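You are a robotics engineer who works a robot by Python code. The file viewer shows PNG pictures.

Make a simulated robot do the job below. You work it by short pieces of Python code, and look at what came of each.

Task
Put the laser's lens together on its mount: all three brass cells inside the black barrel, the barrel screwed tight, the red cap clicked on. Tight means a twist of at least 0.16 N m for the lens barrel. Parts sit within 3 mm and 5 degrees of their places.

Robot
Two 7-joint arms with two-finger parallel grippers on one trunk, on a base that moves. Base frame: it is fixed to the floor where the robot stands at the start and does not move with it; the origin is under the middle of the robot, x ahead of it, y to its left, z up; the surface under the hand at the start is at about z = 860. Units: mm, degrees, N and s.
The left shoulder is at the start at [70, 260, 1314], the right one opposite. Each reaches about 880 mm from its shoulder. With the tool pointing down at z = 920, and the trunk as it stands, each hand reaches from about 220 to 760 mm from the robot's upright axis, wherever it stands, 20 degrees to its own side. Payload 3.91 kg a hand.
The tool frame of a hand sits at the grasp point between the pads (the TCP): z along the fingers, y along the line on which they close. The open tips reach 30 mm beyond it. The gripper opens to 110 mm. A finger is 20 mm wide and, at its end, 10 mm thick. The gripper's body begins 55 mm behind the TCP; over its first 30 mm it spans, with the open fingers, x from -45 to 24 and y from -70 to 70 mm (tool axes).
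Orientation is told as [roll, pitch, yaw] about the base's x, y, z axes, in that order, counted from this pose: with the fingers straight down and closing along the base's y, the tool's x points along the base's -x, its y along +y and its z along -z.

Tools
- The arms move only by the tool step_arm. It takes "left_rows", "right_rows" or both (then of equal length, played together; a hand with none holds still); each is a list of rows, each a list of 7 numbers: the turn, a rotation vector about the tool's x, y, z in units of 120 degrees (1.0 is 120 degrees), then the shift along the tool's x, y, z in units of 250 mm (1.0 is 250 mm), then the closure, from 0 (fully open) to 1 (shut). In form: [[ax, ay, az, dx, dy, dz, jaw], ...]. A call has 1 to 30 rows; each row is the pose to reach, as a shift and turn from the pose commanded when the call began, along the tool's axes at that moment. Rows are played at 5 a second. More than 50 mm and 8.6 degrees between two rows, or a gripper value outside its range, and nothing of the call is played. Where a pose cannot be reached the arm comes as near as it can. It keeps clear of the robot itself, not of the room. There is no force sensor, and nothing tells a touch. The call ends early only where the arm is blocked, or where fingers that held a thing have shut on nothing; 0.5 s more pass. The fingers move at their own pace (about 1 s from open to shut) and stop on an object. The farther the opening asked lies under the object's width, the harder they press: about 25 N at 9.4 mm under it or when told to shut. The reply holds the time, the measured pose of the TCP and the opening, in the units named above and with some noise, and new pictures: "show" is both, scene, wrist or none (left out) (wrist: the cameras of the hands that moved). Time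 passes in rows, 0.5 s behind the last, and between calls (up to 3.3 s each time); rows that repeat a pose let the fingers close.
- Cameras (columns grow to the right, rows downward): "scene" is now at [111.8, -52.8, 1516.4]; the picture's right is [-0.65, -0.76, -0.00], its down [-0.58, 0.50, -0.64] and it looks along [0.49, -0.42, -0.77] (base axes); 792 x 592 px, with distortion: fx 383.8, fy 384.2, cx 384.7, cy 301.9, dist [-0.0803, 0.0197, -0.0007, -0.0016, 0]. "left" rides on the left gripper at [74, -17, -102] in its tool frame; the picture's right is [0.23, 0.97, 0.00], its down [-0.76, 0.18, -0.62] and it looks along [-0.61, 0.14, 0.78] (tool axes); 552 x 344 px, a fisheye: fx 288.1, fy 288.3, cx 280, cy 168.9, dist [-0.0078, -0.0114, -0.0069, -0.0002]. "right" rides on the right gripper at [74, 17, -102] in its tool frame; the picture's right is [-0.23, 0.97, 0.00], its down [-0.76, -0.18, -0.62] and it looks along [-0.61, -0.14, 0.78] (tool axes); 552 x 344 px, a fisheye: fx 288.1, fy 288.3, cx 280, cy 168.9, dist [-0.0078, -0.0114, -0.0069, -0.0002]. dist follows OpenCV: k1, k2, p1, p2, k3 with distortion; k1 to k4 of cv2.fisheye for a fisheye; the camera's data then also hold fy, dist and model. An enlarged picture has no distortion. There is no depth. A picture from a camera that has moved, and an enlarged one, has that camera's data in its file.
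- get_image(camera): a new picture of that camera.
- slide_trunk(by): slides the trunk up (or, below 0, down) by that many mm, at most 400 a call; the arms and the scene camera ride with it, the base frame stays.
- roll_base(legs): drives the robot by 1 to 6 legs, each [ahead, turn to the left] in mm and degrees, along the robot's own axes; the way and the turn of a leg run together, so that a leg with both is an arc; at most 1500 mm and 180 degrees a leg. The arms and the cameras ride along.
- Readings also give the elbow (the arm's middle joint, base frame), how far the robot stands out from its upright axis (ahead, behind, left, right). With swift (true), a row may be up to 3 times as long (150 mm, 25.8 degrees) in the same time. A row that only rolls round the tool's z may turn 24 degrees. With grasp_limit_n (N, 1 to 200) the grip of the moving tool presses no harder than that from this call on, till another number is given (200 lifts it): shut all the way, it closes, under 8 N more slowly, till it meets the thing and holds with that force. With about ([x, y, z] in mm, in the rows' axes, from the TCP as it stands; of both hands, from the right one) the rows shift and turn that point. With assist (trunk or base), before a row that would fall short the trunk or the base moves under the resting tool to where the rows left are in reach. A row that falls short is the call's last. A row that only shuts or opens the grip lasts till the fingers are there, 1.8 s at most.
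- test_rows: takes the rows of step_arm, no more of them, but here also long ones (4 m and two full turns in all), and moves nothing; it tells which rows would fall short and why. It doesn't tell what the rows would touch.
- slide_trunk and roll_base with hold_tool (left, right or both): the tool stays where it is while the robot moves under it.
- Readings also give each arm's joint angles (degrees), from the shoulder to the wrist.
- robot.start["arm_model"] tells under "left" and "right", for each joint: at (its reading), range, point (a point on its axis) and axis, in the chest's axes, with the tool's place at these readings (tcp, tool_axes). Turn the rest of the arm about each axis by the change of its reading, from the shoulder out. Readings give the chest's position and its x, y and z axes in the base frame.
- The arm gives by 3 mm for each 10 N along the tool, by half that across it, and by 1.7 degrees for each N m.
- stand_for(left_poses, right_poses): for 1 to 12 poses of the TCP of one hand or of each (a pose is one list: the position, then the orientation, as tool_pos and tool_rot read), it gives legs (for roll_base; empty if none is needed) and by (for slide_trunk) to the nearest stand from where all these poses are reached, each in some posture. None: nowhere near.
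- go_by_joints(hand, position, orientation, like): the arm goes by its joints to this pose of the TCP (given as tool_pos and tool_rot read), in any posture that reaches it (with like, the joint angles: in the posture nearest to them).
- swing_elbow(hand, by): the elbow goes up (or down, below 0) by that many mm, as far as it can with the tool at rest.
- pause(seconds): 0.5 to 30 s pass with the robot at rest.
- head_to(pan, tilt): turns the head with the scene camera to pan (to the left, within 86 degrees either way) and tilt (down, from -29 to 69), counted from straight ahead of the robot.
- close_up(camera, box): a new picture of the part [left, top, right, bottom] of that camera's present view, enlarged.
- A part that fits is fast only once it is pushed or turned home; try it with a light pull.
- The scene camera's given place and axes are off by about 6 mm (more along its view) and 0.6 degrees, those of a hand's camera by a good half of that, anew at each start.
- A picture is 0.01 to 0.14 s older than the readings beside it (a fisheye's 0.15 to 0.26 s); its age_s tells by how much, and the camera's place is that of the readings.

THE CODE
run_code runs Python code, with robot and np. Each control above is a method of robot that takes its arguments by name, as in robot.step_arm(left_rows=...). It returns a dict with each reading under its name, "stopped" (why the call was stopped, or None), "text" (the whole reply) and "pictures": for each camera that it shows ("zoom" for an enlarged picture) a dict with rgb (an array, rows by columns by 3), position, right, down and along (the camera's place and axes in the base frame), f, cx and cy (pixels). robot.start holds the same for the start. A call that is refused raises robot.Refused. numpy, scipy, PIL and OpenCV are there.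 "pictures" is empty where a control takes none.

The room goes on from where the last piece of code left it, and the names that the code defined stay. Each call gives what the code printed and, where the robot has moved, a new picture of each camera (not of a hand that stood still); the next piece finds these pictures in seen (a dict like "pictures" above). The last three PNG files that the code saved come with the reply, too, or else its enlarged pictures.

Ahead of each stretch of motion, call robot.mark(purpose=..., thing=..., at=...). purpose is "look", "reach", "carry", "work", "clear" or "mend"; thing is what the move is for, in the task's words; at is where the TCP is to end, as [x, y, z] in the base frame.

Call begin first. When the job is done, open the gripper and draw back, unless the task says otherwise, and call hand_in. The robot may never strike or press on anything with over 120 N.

Request:
begin()

```text
The code runs in /workdir/runs/start0.
clock: 0.0
left_tool_pos: [457.6, -2.8, 1215.5]
left_tool_rot: [0.0, 0.0, 0.0]
left_grip_width: 110.0
left_joint angles: [132.7, -2.3, -116.9, 100.8, -53.4, 36.8, -165.0]
left_elbow: [358.3, 219.3, 1557.5]
right_tool_pos: [438.0, -471.5, 1215.2]
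right_tool_rot: [0.0, 0.0, 0.0]
right_grip_width: 110.3
right_joint angles: [-25.1, 131.4, 21.2, 110.2, -66.2, 30.7, 133.8]
right_elbow: [205.5, -537.6, 1535.2]
trunk travel left (down, up): [-824.0, 116.0]
robot x, y, heading: [0.3, -0.9, 0.0]
stands out: [507.0, 284.0, 324.0, 620.0]
chest position: [0.2, -0.4, 1314.5]
chest axes: [[1.0, 0.0, -0.0002], [0.0, 1.0, 0.0002], [0.0002, -0.0002, 1.0]]
head pan, tilt: [-40.4, 49.9]
at 0 s; pictures: scene, right, left
```

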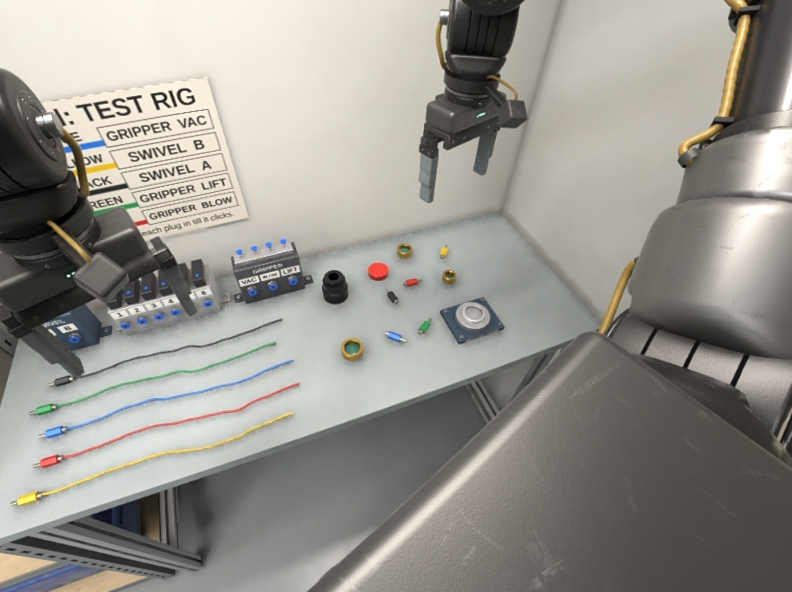

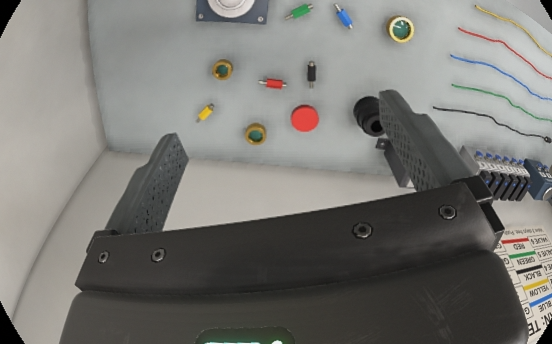

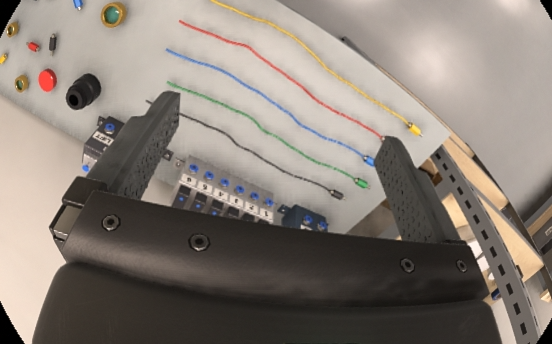

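```python
print(robot.start.keys())
print({k:v for k,v in robot.start['pictures']['scene'].items() if k!='rgb'})
print(robot.start['arm_model'])
r=robot.close_up(camera='scene',box=[310,225,520,380])
print({k:v for k,v in r['pictures']['zoom'].items() if k!='rgb'}, r['pictures']['zoom']['rgb'].shape)
r=robot.close_up(camera='scene',box=[420,270,530,360])
r=robot.close_up(camera='scene',box=[310,235,420,320])
```

```text
dict_keys(['stopped', 'text', 'clock', 'left_tool_pos', 'left_tool_rot', 'left_grip_width', 'left_joint angles', 'left_elbow', 'right_tool_pos', 'right_tool_rot', 'right_grip_width', 'right_joint angles', 'right_elbow', 'trunk travel left (down, up)', 'robot x, y, heading', 'stands out', 'chest position', 'chest axes', 'head pan, tilt', 'pictures', 'arm_model'])
{'position': array([ 111.8,  -52.8, 1516.4]), 'right': array([-6.486e-01, -7.612e-01, -1.000e-04]), 'down': array([-0.5826,  0.4965, -0.6435]), 'along': array([ 0.4898, -0.4173, -0.7655]), 'f': 383.8, 'cx': 384.7, 'cy': 301.9, 'fy': 384.2, 'dist': array([-0.0803,  0.0197, -0.0007, -0.0016,  0.    ]), 'model': 'radial', 'age_s': 0.036}
{'left': {'at': [132.71, -2.33, -116.9, 100.84, -53.37, 36.78, -164.97], 'range': [[-66.0, 170.0], [-23.0, 147.0], [-147.0, 147.0], [2.0, 144.0], [-84.0, 84.0], [-115.0, 115.0], [-172.0, 172.0]], 'point': [[69.8, 188.1, 0.0], [69.8, 260.4, 0.0], [153.1, 255.8, 77.0], [356.3, 217.5, 245.5], [412.1, 9.7, 153.1], [457.0, -2.3, 91.0], [456.9, -2.3, 36.0]], 'axis': [[0.0, -1.0, 0.0002], [-0.6784, 0.0002, 0.7347], [-0.7341, 0.0405, -0.6778], [0.6185, 0.452, -0.6428], [-0.7737, 0.2074, -0.5986], [0.2589, 0.9659, 0.0], [0.0001, 0.0, 1.0]], 'slides': [False, False, False, False, False, False, False], 'tcp': [456.9, -2.3, -99.0], 'tool_axes': [[-1.0, -0.0005, 0.0001], [-0.0005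, 1.0, 0.0], [-0.0001, 0.0, -1.0]]}, 'right': {'at': [-25.12, 131.44, 21.25, 110.18, -66.17, 30.72, 133.78], 'range': [[-66.0, 170.0], [-23.0, 147.0], [-147.0, 147.0], [2.0, 144.0], [-84.0, 84.0], [-115.0, 115.0], [-172.0, 172.0]], 'point': [[69.8, -187.5, 0.1], [69.8, -259.9, 0.1], [101.7, -344.9, 68.2], [205.8, -536.0, 222.3], [410.7, -443.1, 157.6], [438.1, -471.7, 90.9], [438.1, -471.7, 35.9]], 'axis': [[0.0, -1.0, 0.0002], [-0.9055, 0.0001, 0.4244], [0.2809, -0.7495, 0.5994], [-0.0316, 0.617, 0.7863], [0.5945, -0.6208, 0.511], [0.7222, 0.6917, 0.0002], [0.0003, -0.0001, -1.0]], 'slides': [False, False, False, False, False, False, False], 'tcp': [438.2, -471.7, -99.1], 'tool_axes': [[-1.0, 0.0002, -0.0003], [0.0002, 1.0, -0.0001], [0.0003, -0.0001, -1.0]]}}
{'position': array([ 111.8,  -52.8, 1516.4]), 'right': array([-6.486e-01, -7.612e-01, -1.000e-04]), 'down': array([-0.5826,  0.4965, -0.6435]), 'along': array([ 0.4898, -0.4173, -0.7655]), 'f': 1430.4, 'cx': 279.7, 'cy': 291.2, 'age_s': 0.036} (588, 792, 3)
at 0 s; pictures: 002_zoom.png, 003_zoom.png, 004_zoom.png
```

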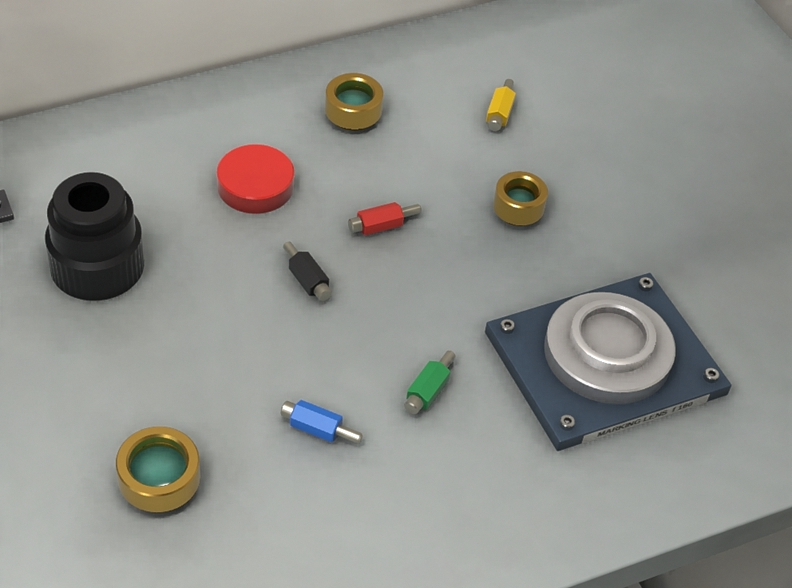

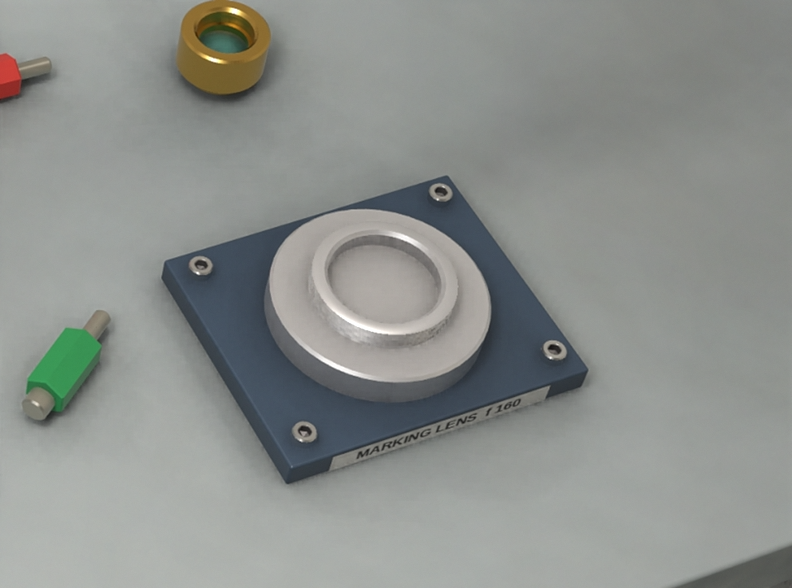

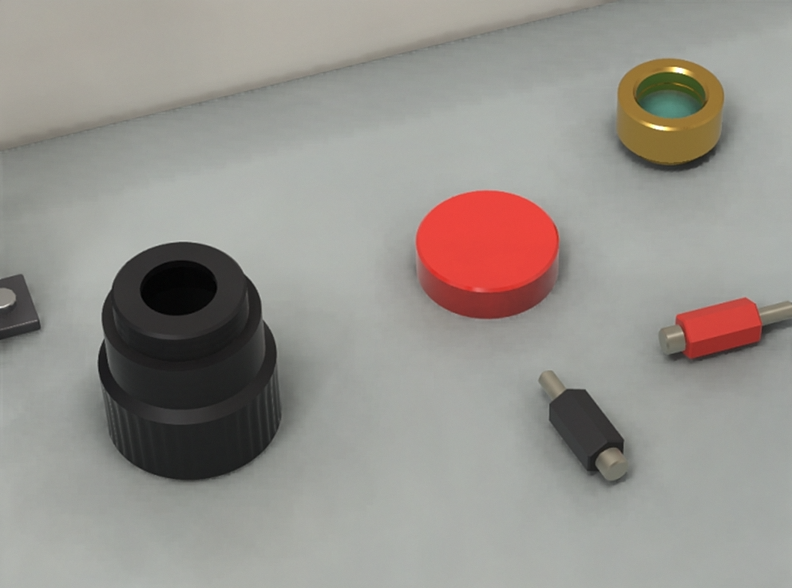

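```python
import cv2, pickle
from PIL import Image
Z={}
def zoom(name,cam,box):
    r=robot.close_up(camera=cam,box=box); p=r['pictures']['zoom']; Z[name]=p; return p
def save(name,arr): Image.fromarray(np.asarray(arr).astype(np.uint8)).save(name+'.png')
def zc(name,cam,c,w):
    asp=592/792 if cam=='scene' else 344/552
    return zoom(name,cam,[c[0]-w/2,c[1]-w*asp/2,c[0]+w/2,c[1]+w*asp/2])
for n,c in dict(sL=(352,349),sM=(404,251),sS=(450,277),sB=(335,287),sC=(378,271),sT=(473,318)).items():
    p=zc(n,'scene',c,66); print(n,p['rgb'].shape,p['f'],p['cx'],p['cy'])
save('a',np.vstack([np.hstack([Z['sL']['rgb'],Z['sM']['rgb']]),np.hstack([Z['sS']['rgb'],Z['sT']['rgb']])]))
p=zoom('r0','right',[180,0,430,156]); save('b',p['rgb'])
p=zoom('l0','left',[0,0,180,120]); save('c',p['rgb'])
```

```text
sL (588, 792, 3) 4538.7 783.8 -264.8
sM (588, 792, 3) 4538.7 166.1 897.4
sS (588, 792, 3) 4538.7 -380.6 589.7
sB (588, 792, 3) 4555.4 987.3 470.9
sC (588, 792, 3) 4563.7 475.4 661.1
sT (588, 792, 3) 4522.1 -652.8 101.8
at 0 s; pictures: a.png, b.png, c.png
```

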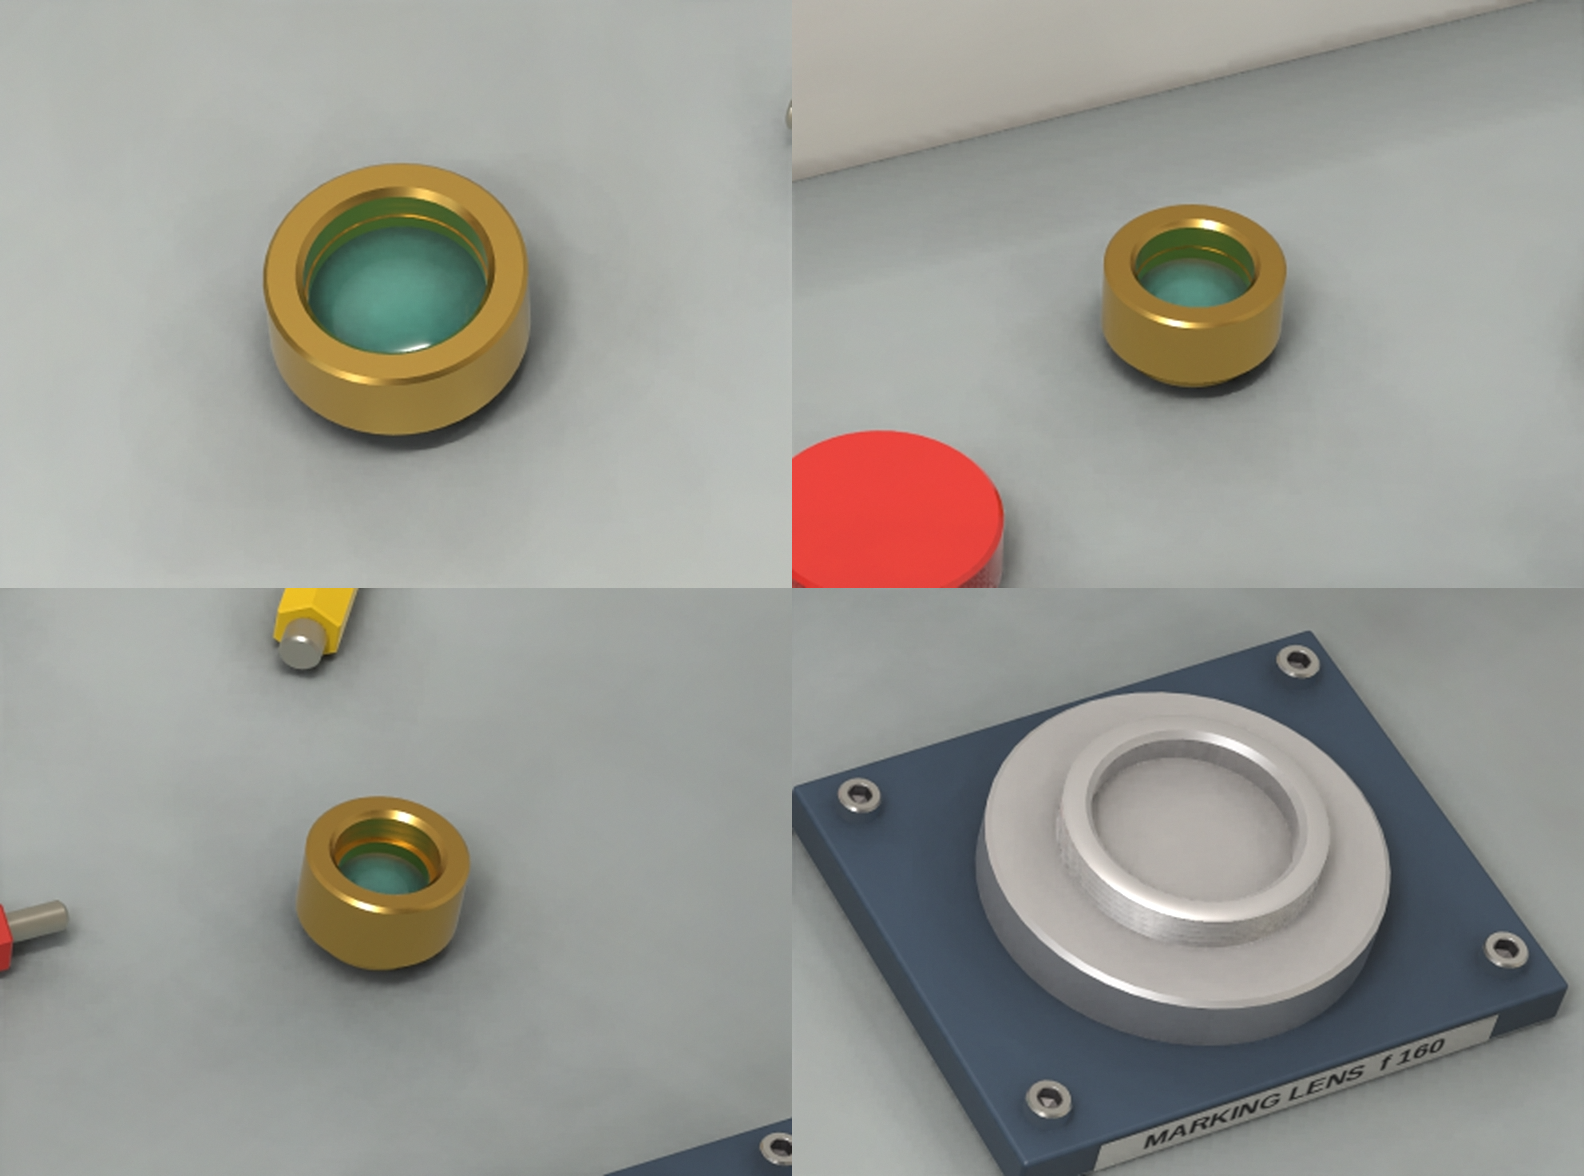

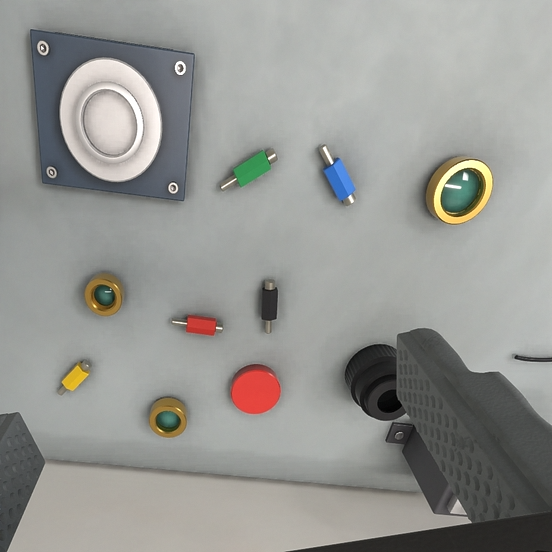

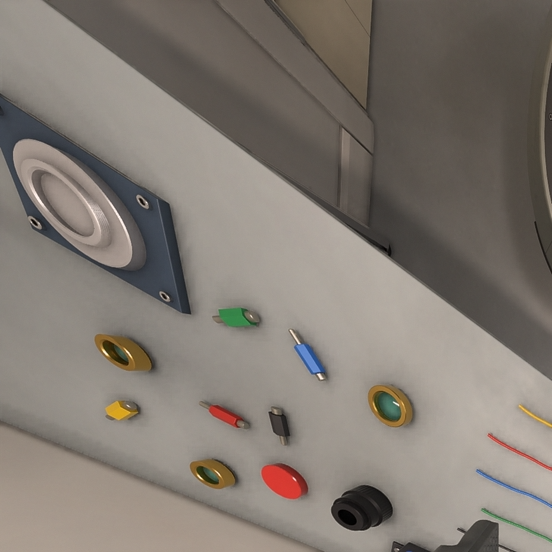

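```python
print({k:v for k,v in Z['r0'].items() if k!='rgb'})
print({k:v for k,v in robot.start['pictures']['right'].items() if k!='rgb'})
def zs(name,cam,c,w):
    W,H=(792,592) if cam=='scene' else (552,344)
    return zoom(name,cam,[max(0,c[0]-w/2),max(0,c[1]-w/2),min(W,c[0]+w/2),min(H,c[1]+w/2)])
for n,c in dict(rL=(401,29),rM=(256,134),rS=(222,70),rB=(370,115),rC=(305,118)).items():
    p=zs(n,'right',c,56); print(n,p['rgb'].shape,p['f'],p['cx'],p['cy'],p['along'])
p=zoom('rT','right',[190,0,275,30]);print(p['rgb'].shape,p['f'],p['cx'],p['cy'],p['along'])
save('a',np.vstack([np.hstack([Z[k]['rgb'] for k in ['rL','rM','rS']]),np.hstack([Z[k]['rgb'] for k in ['rB','rC','rT']])]))
```

```text
{'position': array([ 365.3, -453.8, 1316. ]), 'right': array([2.270e-01, 9.739e-01, 9.000e-04]), 'down': array([ 0.7619, -0.1782,  0.6227]), 'along': array([ 0.6067, -0.1406, -0.7824]), 'f': 506.1, 'cx': 210.8, 'cy': 479.1, 'age_s': 0.163}
{'position': array([ 365.3, -453.8, 1316. ]), 'right': array([2.270e-01, 9.739e-01, 9.000e-04]), 'down': array([ 0.7619, -0.1782,  0.6227]), 'along': array([ 0.6067, -0.1406, -0.7824]), 'f': 288.1, 'cx': 280.0, 'cy': 168.9, 'fy': 288.3, 'dist': array([-0.0078, -0.0114, -0.0069, -0.0002]), 'model': 'fisheye', 'age_s': 0.163}
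rL (552, 552, 3) 1701.3 -593.1 1277.5 [ 0.6067 -0.1406 -0.7824]
rM (552, 552, 3) 2059.2 452.3 531.8 [ 0.6067 -0.1406 -0.7824]
rS (552, 552, 3) 2059.2 727.4 1039.1 [ 0.6067 -0.1406 -0.7824]
rB (552, 552, 3) 2059.2 -412.3 690.3 [ 0.6067 -0.1406 -0.7824]
rC (552, 552, 3) 2059.2 89.7 650.3 [ 0.6067 -0.1406 -0.7824]
(552, 552, 3) 1565.3 581.5 1231.5 [ 0.6067 -0.1406 -0.7824]
at 0 s; pictures: a.png
```

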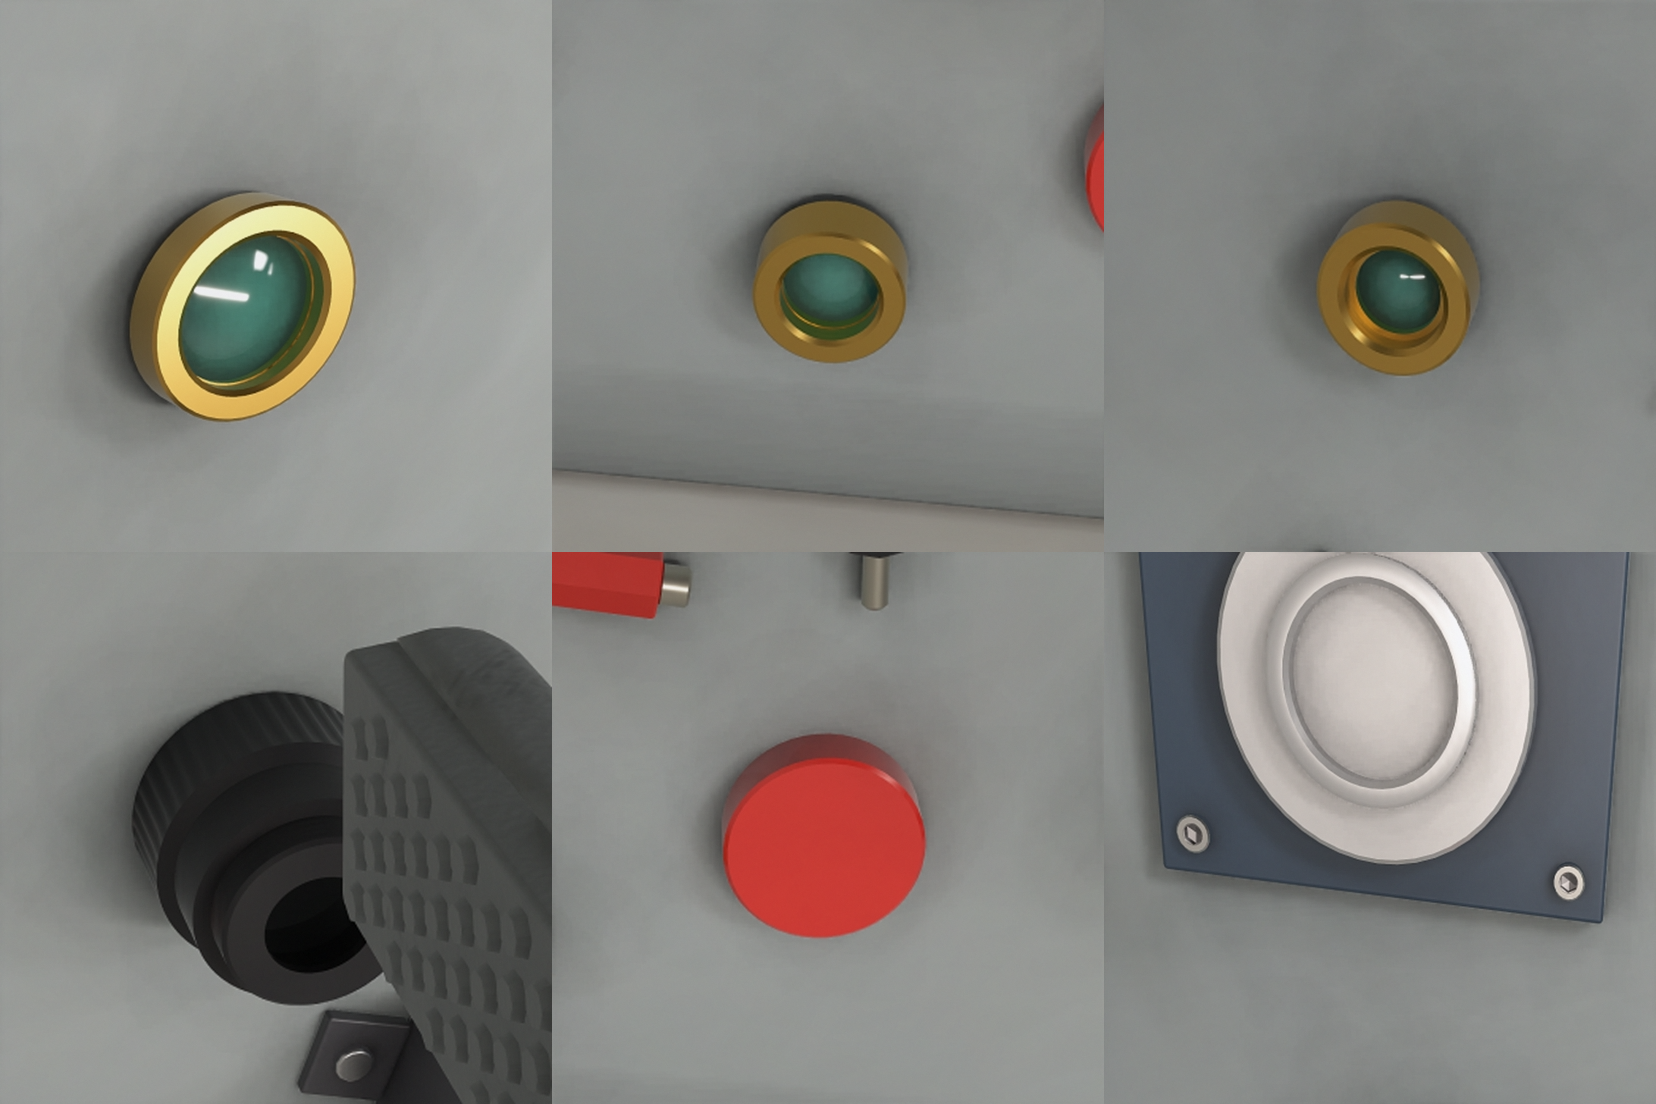

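```python
from scipy.spatial.transform import Rotation as Rot
from scipy.optimize import least_squares
from scipy.ndimage import map_coordinates, gaussian_filter
np.set_printoptions(precision=2,suppress=True,linewidth=150)
def axes(p): return np.array([p['right'],p['down'],p['along']])
def proj(p,X):
    c=(np.atleast_2d(X)-p['position'])@axes(p).T
    return np.stack([p['cx']+p['f']*c[:,0]/c[:,2],p['cy']+p.get('fy',p['f'])*c[:,1]/c[:,2]],1)
def ray(p,uv):
    d=np.array([(uv[0]-p['cx'])/p['f'],(uv[1]-p['cy'])/p.get('fy',p['f']),1])@axes(p); return d/np.linalg.norm(d)
def onz(p,uv,z):
    d=ray(p,uv); return p['position']+d*(z-p['position'][2])/d[2]
def tri(obs):
    A=np.zeros((3,3));b=np.zeros(3)
    for p,uv in obs:
        d=ray(p,uv);M=np.eye(3)-np.outer(d,d);A+=M;b+=M@p['position']
    X=np.linalg.solve(A,b)
    return X,[round(float(np.linalg.norm(np.cross(X-p['position'],ray(p,uv)))),2) for p,uv in obs]
print('L',tri([(Z['sL'],(396,270)),(Z['rL'],(255,311))]))
print('M',tri([(Z['sM'],(403,263)),(Z['rM'],(278,299))]))
print('S',tri([(Z['sS'],(387,264)),(Z['rS'],(290,299))]))
print('T',tri([(Z['sT'],(403,228)),(Z['rT'],(270,129))]))
print('T screw',tri([(Z['sT'],(67,206)),(Z['rT'],(465,331))]),tri([(Z['sT'],(506,72)),(Z['rT'],(88,282))]))
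for n,c in dict(lL=(114,15),lB=(83,90),lC=(47,80),lM=(21,84)).items():
    p=zs(n,'left',c,50)
save('a',np.hstack([Z['sB']['rgb'],Z['sC']['rgb']]))
save('b',np.vstack([np.hstack([Z[k]['rgb'] for k in ['lL','lB']]),np.hstack([Z[k]['rgb'] for k in ['lC','lM']])]))
```

```text
L (array([ 478.05, -278.55,  869.85]), [0.01, 0.01])
M (array([ 631.09, -561.41,  863.7 ]), [0.08, 0.08])
S (array([ 493.86, -580.79,  863.82]), [0.75, 0.75])
T (array([ 374.84, -528.8 ,  875.27]), [0.68, 0.68])
T screw (array([ 426.55, -498.05,  857.41]), [0.4, 0.4]) (array([ 395.13, -587.81,  855.72]), [1.1, 1.1])
at 0 s; pictures: a.png, b.png
```

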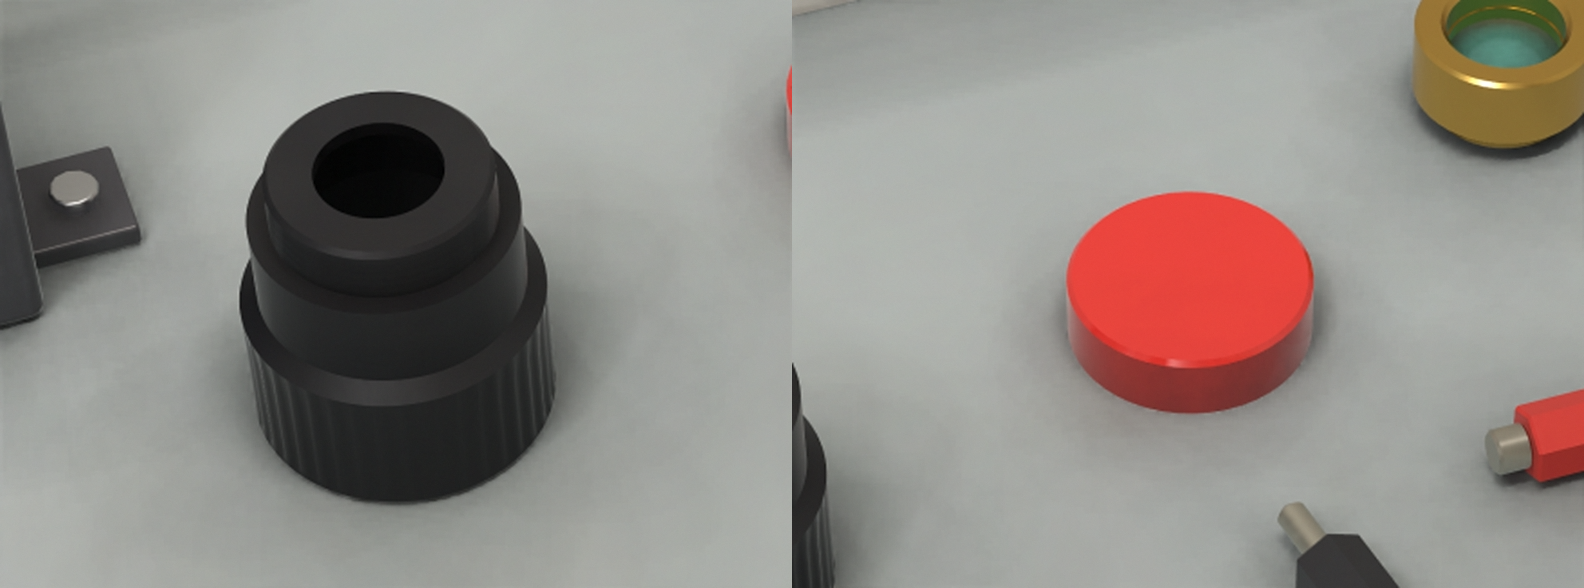

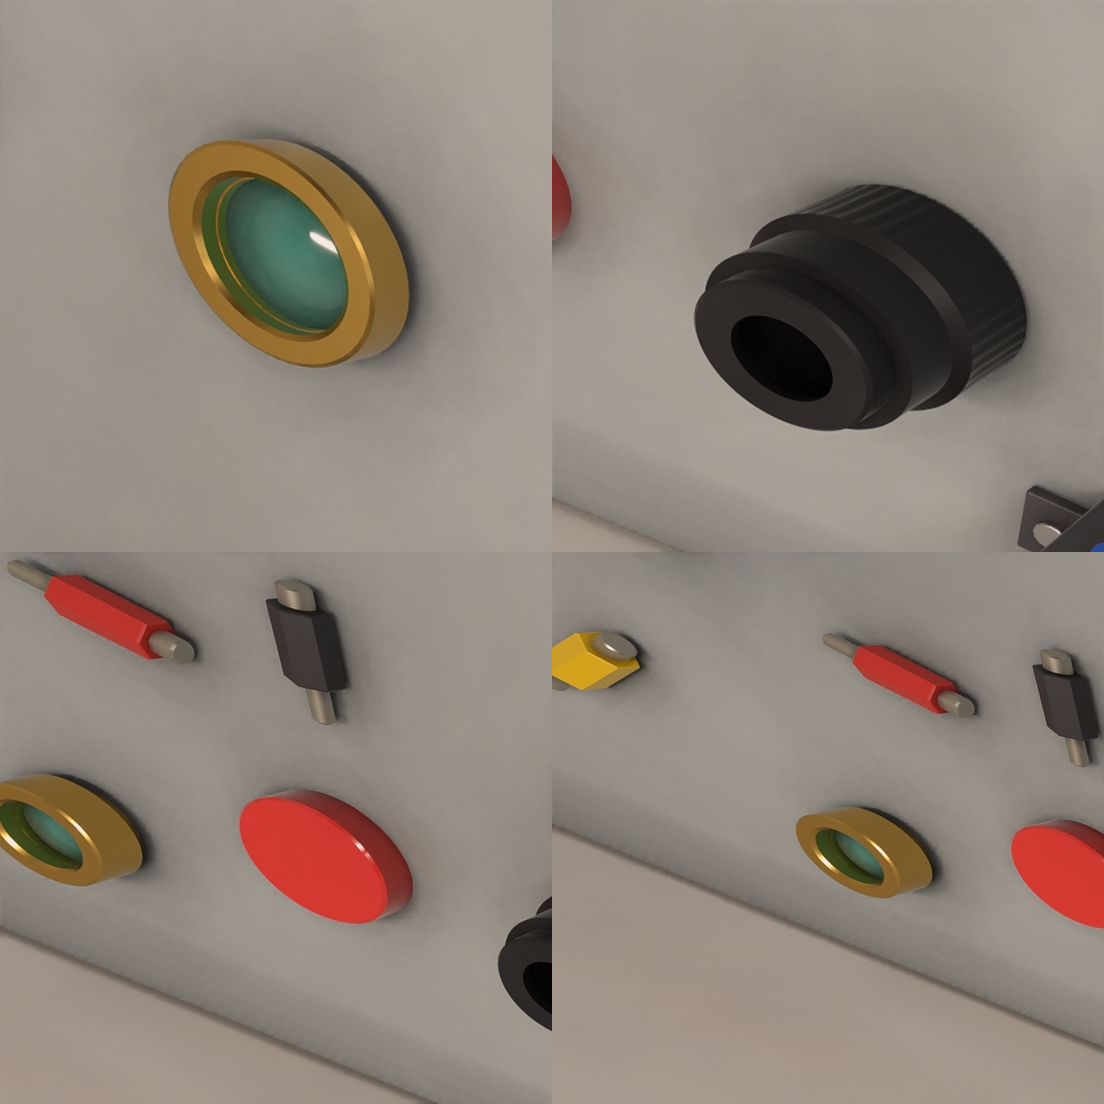

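```python
O={'L':[('sL',(396,270)),('rL',(255,311)),('lL',(271,254))],
   'M':[('sM',(403,263)),('rM',(278,299)),('lM',(297,303))],
   'C':[('sC',(398,277)),('rC',(272,297)),('lC',(313,307))],
   'B':[('sB',(378,170)),('lB',(230,358))]}
for k,o in O.items():
    print(k,tri([(Z[a],b) for a,b in o]))
    if len(o)==3:
        for i,j in [(0,1),(0,2),(1,2)]: print('   ',o[i][0],o[j][0],tri([(Z[o[i][0]],o[i][1]),(Z[o[j][0]],o[j][1])]))
```

```text
L (array([ 475.45, -280.12,  875.99]), [3.51, 1.34, 2.92])
    sL rL (array([ 478.05, -278.55,  869.85]), [0.01, 0.01])
    sL lL (array([ 471.52, -275.53,  884.83]), [2.5, 2.5])
    rL lL (array([ 475.08, -281.98,  878.52]), [0.76, 0.76])
M (array([ 623.86, -557.12,  875.9 ]), [4.14, 1.33, 3.05])
    sM rM (array([ 631.09, -561.41,  863.7 ]), [0.08, 0.08])
    sM lM (array([ 618.15, -548.08,  884.21]), [2.94, 2.94])
    rM lM (array([ 623.23, -557.94,  878.72]), [0.76, 0.76])
C (array([ 615.3 , -464.57,  867.42]), [3.99, 1.26, 2.94])
    sC rC (array([ 621.09, -466.08,  857.52]), [0.0, 0.0])
    sC lC (array([ 608.69, -455.83,  877.4 ]), [2.63, 2.63])
    rC lC (array([ 614.48, -465.76,  870.18]), [0.39, 0.39])
B (array([ 619.44, -340.49,  922.86]), [2.32, 2.32])
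at 0 s; pictures: none, as the robot has not moved
```

```python
def up(p,box,s,gamma=1.0):
    a=p['rgb'][box[1]:box[3],box[0]:box[2]].astype(float)
    a=255*(a/255)**gamma
    return cv2.resize(a.astype(np.uint8),None,fx=s,fy=s,interpolation=cv2.INTER_CUBIC)
def grid(p,box,s,gamma=1.0,step=20):
    a=up(p,box,s,gamma).copy()
    for x in range((box[0]//step+1)*step,box[2],step):
        X=int((x-box[0]+.5)*s); cv2.line(a,(X,0),(X,8),(255,255,0),1); cv2.putText(a,str(x),(X-12,20),0,0.4,(255,255,0),1)
    for y in range((box[1]//step+1)*step,box[3],step):
        Y=int((y-box[1]+.5)*s); cv2.line(a,(0,Y),(8,Y),(255,255,0),1); cv2.putText(a,str(y),(10,Y+4),0,0.4,(255,255,0),1)
    return a
save('a',grid(Z['sM'],[280,180,520,420],4))
save('b',grid(Z['sT'],[160,80,620,480],2.5))
save('c',grid(Z['sB'],[220,70,580,520],2.5,0.5))
```

```text
at 0 s; pictures: a.png, b.png, c.png
```

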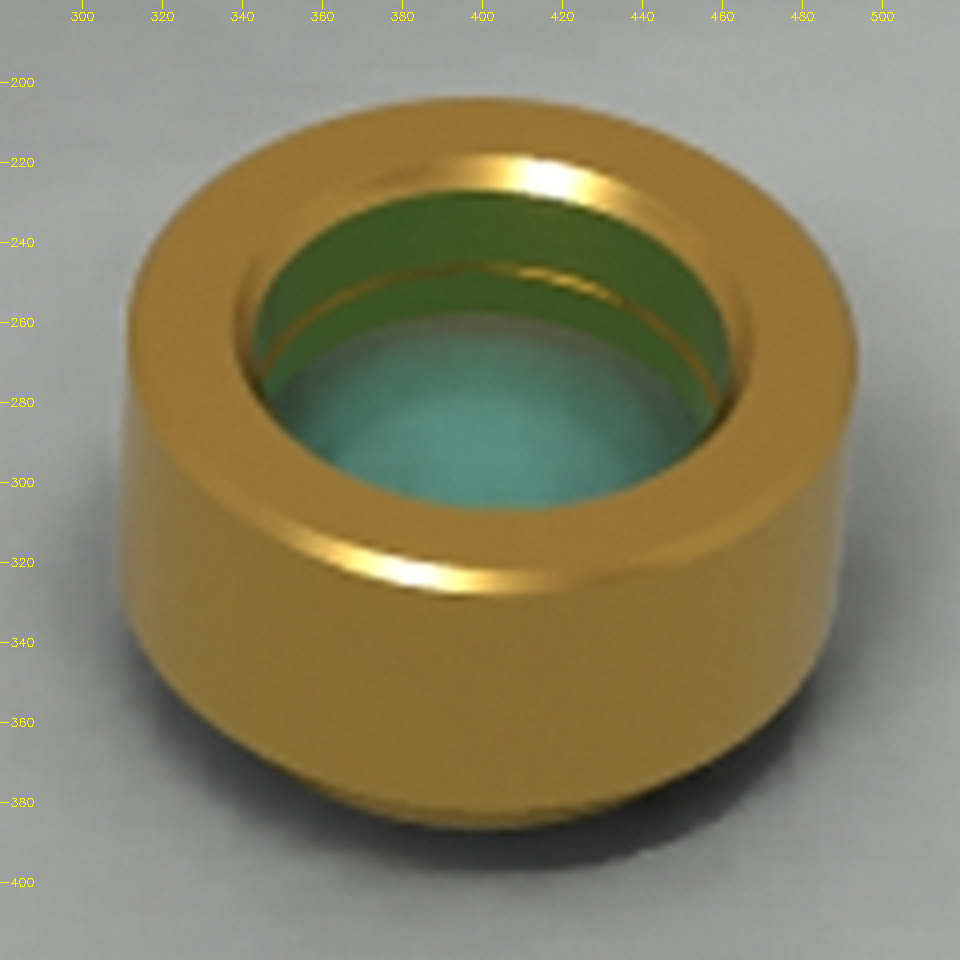

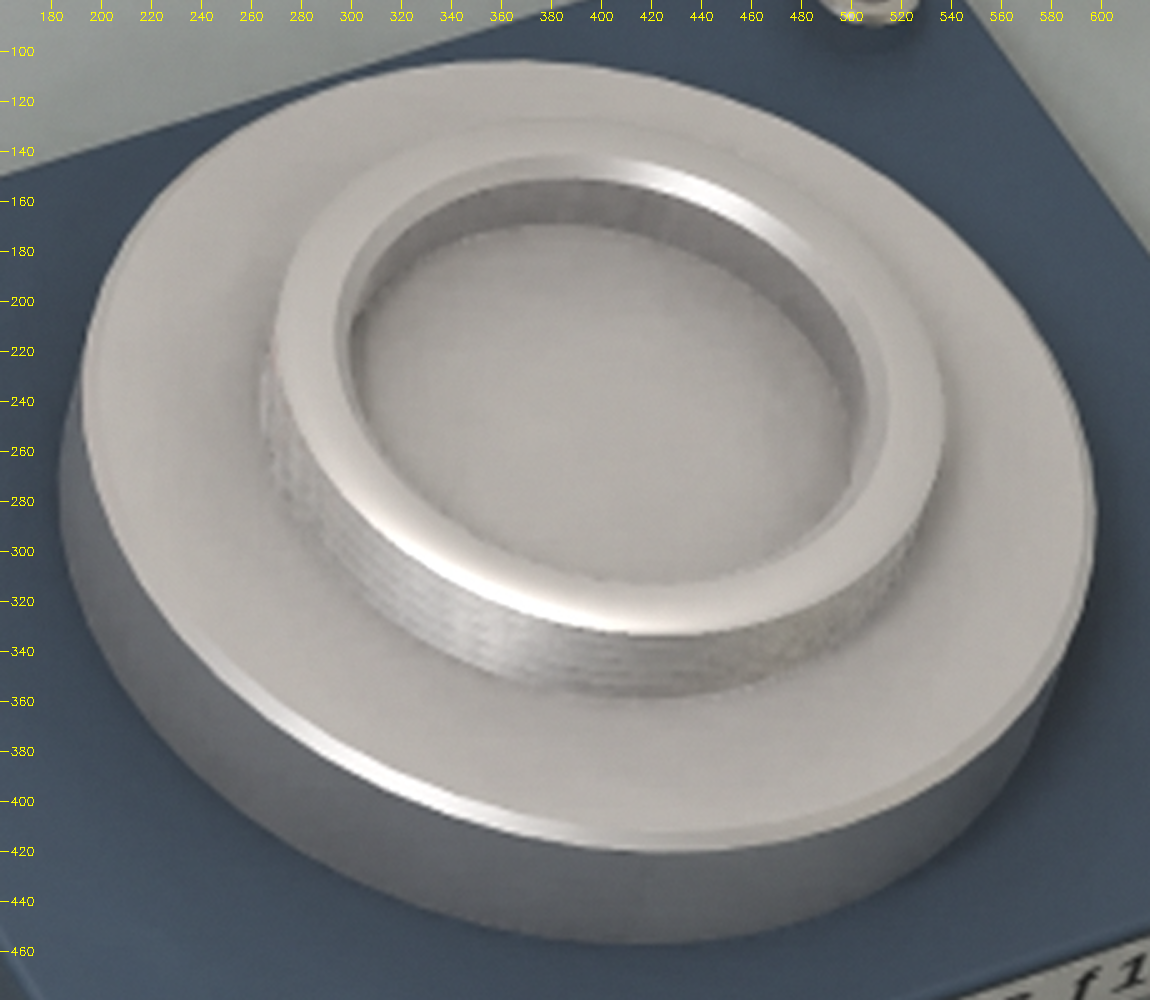

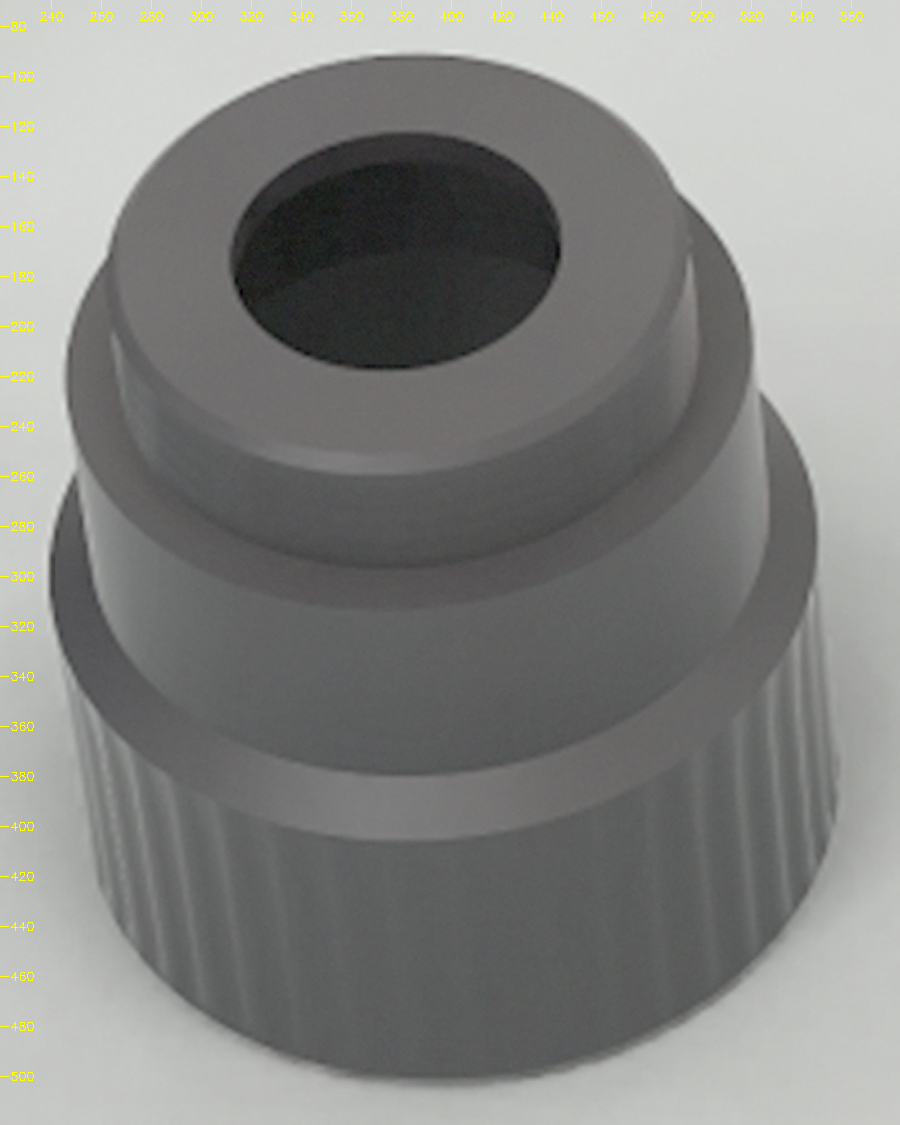

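```python
def circ(x,y,z,r,n=360,a0=0,a1=360):
    t=np.radians(np.linspace(a0,a1,n,endpoint=False)); return np.stack([x+r*np.cos(t),y+r*np.sin(t),np.full(n,z)],1)
def fit_xyr(p,pts,z):
    P=np.array([onz(p,u,z) for u in pts])[:,:2]
    s=least_squares(lambda v:np.linalg.norm(P-v[:2],axis=1)-v[2],[*P.mean(0),10]); return s.x,np.abs(s.fun).max()
def fit_zr(p,pts,xy,z0,r=None):
    def f(v):
        P=np.array([onz(p,u,v[0]) for u in pts])[:,:2]
        return np.linalg.norm(P-xy,axis=1)-(v[1] if r is None else r)
    s=least_squares(f,[z0,15]); return s.x[0]-z0,(s.x[1] if r is None else r),np.abs(s.fun).max()
def g(pts,box,s): return [(x/s+box[0]-.5,y/s+box[1]-.5) for x,y in pts]
def pr(n,t): print(n,np.round(t,2))
p=Z['sB'];G=lambda q:g(q,[220,70],2.5);z=918
c,e=fit_xyr(p,G([(231,260),(405,131),(561,242),(385,371),(280,343),(520,168)]),z);print('B hole',c,e)
pr('B top ch',fit_zr(p,G([(109,265),(385,474),(692,245)]),c[:2],z))
pr('B neck base',fit_zr(p,G([(116,360),(385,568),(698,340)]),c[:2],z))
pr('B mid top',fit_zr(p,G([(66,375),(385,608),(753,340)]),c[:2],z))
pr('B mid base',fit_zr(p,G([(88,540),(400,775),(768,510)]),c[:2],z))
pr('B low top',fit_zr(p,G([(49,575),(410,841),(819,540)]),c[:2],z))
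pr('B low base',fit_zr(p,G([(98,880),(440,1079),(838,790),(700,1000),(200,1005)]),c[:2],z))
p=Z['sT'];G=lambda q:g(q,[160,80],2.5);z=888
c,e=fit_xyr(p,G([(334,335),(580,153),(888,400),(650,584)]),z);print('T chamfer top',c,e)
pr('T bore top',fit_zr(p,G([(348,340),(580,178),(866,400)]),c[:2],z))
pr('T bore floor',fit_zr(p,G([(365,310),(570,224),(848,440)]),c[:2],z))
pr('T boss top',fit_zr(p,G([(275,340),(650,634),(945,410)]),c[:2],z))
pr('T boss base',fit_zr(p,G([(259,400),(640,697),(900,570),(400,635)]),c[:2],z))
pr('T disc top',fit_zr(p,G([(81,380),(660,851),(1097,520),(520,59)]),c[:2],z))
pr('T disc base',fit_zr(p,G([(58,480),(640,944),(1020,745),(250,800)]),c[:2],z))
p=Z['sM'];G=lambda q:g(q,[280,180],4);z=879
c,e=fit_xyr(p,G([(234,325),(490,152),(753,335),(505,509)]),z);print('M chamfer top',c,e)
pr('M bore top',fit_zr(p,G([(256,345),(490,190),(730,355)]),c[:2],z))
pr('M bore floor',fit_zr(p,G([(262,375),(485,260),(720,405)]),c[:2],z))
pr('M out top',fit_zr(p,G([(127,340),(490,596),(859,355)]),c[:2],z))
pr('M out bot',fit_zr(p,G([(121,590),(480,812),(838,590),(300,765),(700,750)]),c[:2],z))
pr('M spig bot',fit_zr(p,G([(350,803),(480,830),(600,805)]),c[:2],z))
save('a',grid(Z['sL'],[250,150,550,460],3))
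save('b',grid(Z['sS'],[280,190,490,400],4))
save('c',grid(Z['sC'],[260,180,540,430],3))
```

```text
B hole [ 620.97 -341.09   11.97] 0.147406607761555
B top ch [-1.15 21.13  0.27]
B neck base [-10.75  21.34   0.28]
B mid top [-10.92  25.13   0.06]
B mid base [-28.79  25.35   0.54]
B low top [-32.25  28.77   0.42]
B low base [-59.4   28.7    0.84]
T chamfer top [ 370.45 -519.45   19.49] 0.047929497965299106
T bore top [-1.28 18.23  0.06]
T bore floor [-6.16 17.96  0.1 ]
T boss top [-0.52 23.52  0.  ]
T boss base [-8.39 23.46  0.36]
T disc top [-9.06 35.97  0.08]
T disc base [-19.51  35.76   0.69]
M chamfer top [ 619.14 -549.74   13.61] 0.13081487734562636
M bore top [-1.38 12.33  0.03]
M bore floor [-6.12 12.18  0.03]
M out top [-1.17 19.03  0.02]
M out bot [-15.98  18.92   0.57]
M spig bot [-24.61  11.72   0.13]
at 0 s; pictures: a.png, b.png, c.png
```

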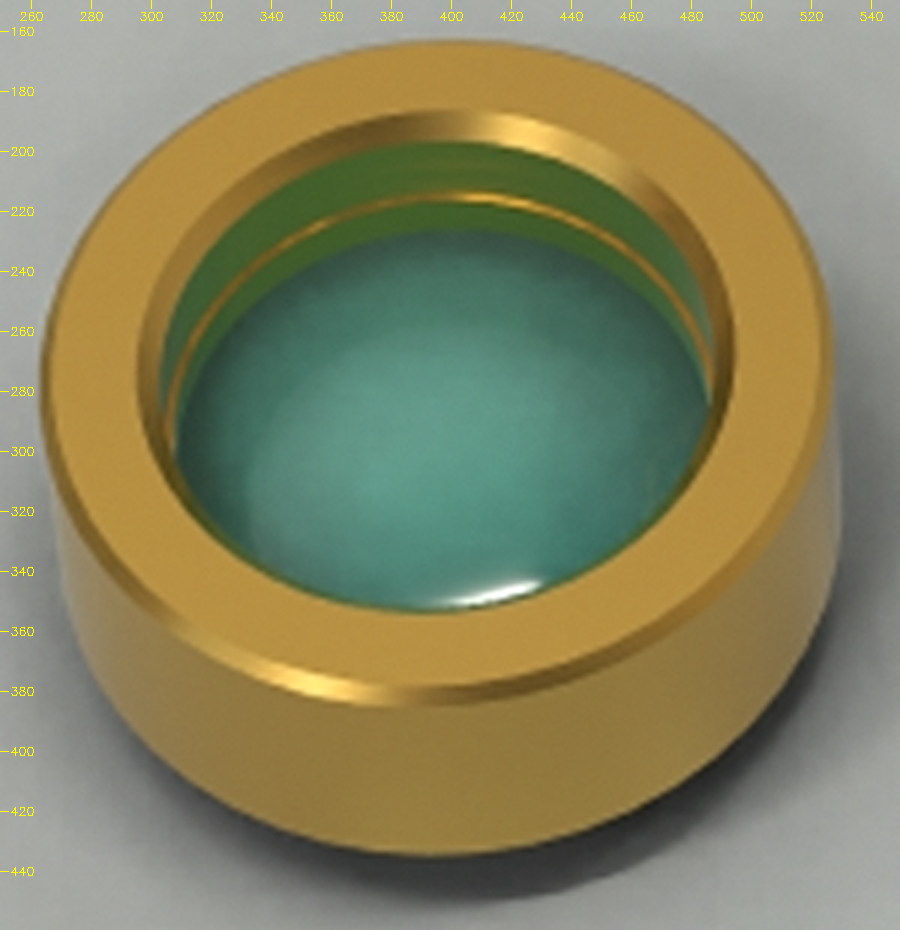

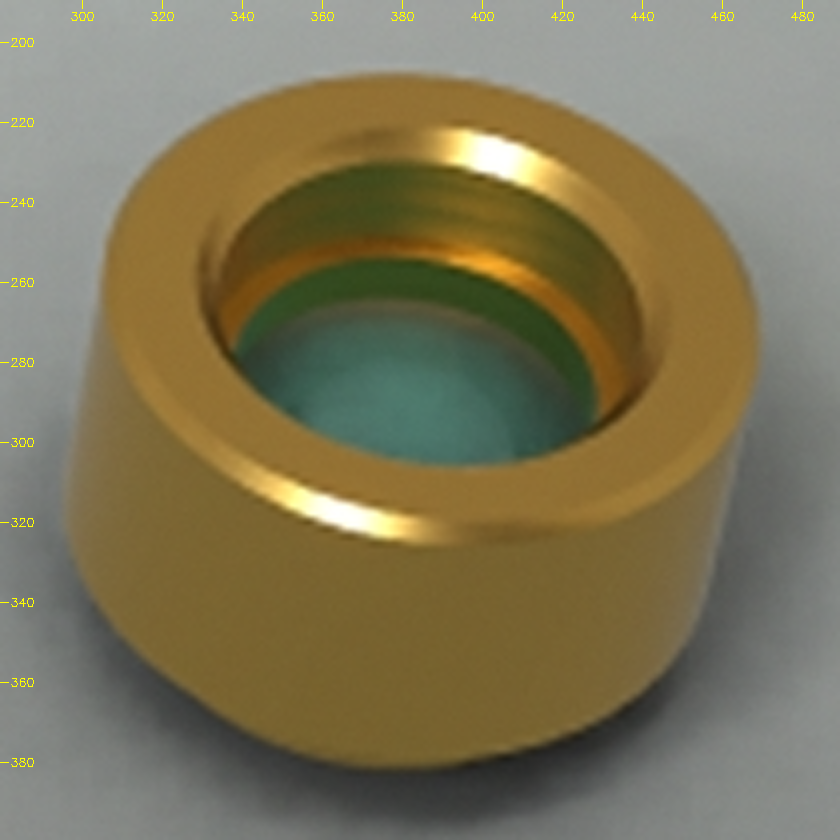

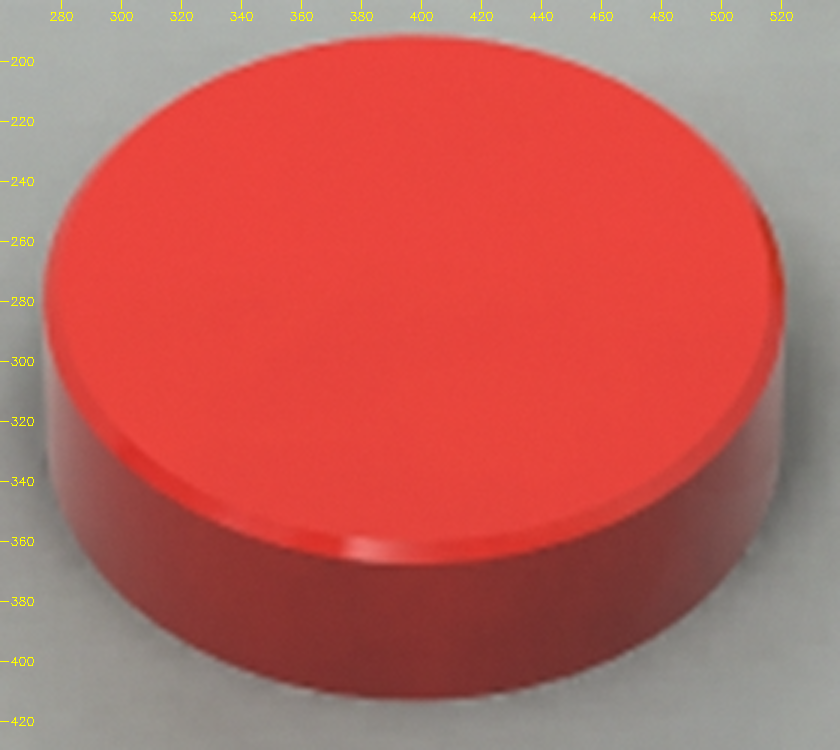

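```python
p=Z['sL'];G=lambda q:g(q,[250,150],3);z=879
c,e=fit_xyr(p,G([(136,380),(450,108),(736,350),(430,613)]),z);print('L chamfer top',c,e)
pr('L bore top',fit_zr(p,G([(160,390),(450,140),(714,360)]),c[:2],z))
pr('L bore floor',fit_zr(p,G([(165,420),(455,191),(712,380)]),c[:2],z))
pr('L out top',fit_zr(p,G([(39,385),(430,707),(836,350)]),c[:2],z))
pr('L out bot',fit_zr(p,G([(58,520),(435,856),(843,510),(170,765),(720,752)]),c[:2],z))
p=Z['sS'];G=lambda q:g(q,[280,190],4);z=879
c,e=fit_xyr(p,G([(196,275),(410,125),(668,325),(465,466)]),z);print('S chamfer top',c,e)
pr('S bore top',fit_zr(p,G([(217,290),(410,161),(643,330)]),c[:2],z))
pr('S out top',fit_zr(p,G([(103,280),(460,545),(761,340)]),c[:2],z))
pr('S out bot',fit_zr(p,G([(65,510),(150,660),(718,580),(600,725)]),c[:2],z))
pr('S spig bot',fit_zr(p,G([(260,738),(400,771),(520,755)]),c[:2],z))
p=Z['sC'];G=lambda q:g(q,[260,180],3);z=871
c,e=fit_xyr(p,G([(44,300),(415,33),(786,298),(415,565)]),z);print('C top',c,e)
pr('C bot',fit_zr(p,G([(47,430),(415,701),(782,430),(170,633),(660,633)]),c[:2],z))
# plate
p=Z['sT']
save('a',grid(p,[0,0,792,588],1.5,step=40))
```

```text
L chamfer top [ 473.22 -275.4    16.69] 0.019005049436607635
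L bore top [-1.28 15.41  0.03]
L bore floor [-6.27 15.36  0.24]
L out top [-0.92 22.16  0.04]
L out bot [-16.1   22.22   0.28]
S chamfer top [ 485.77 -568.48   11.52] 0.056772133474582986
S bore top [-1.26 10.35  0.05]
S out top [-0.86 15.99  0.1 ]
S out bot [-15.93  16.18   0.24]
S spig bot [-18.79  14.25   0.09]
C top [ 610.56 -457.49   24.67] 0.09655175011922879
C bot [-13.03  24.62   0.21]
at 0 s; pictures: a.png
```

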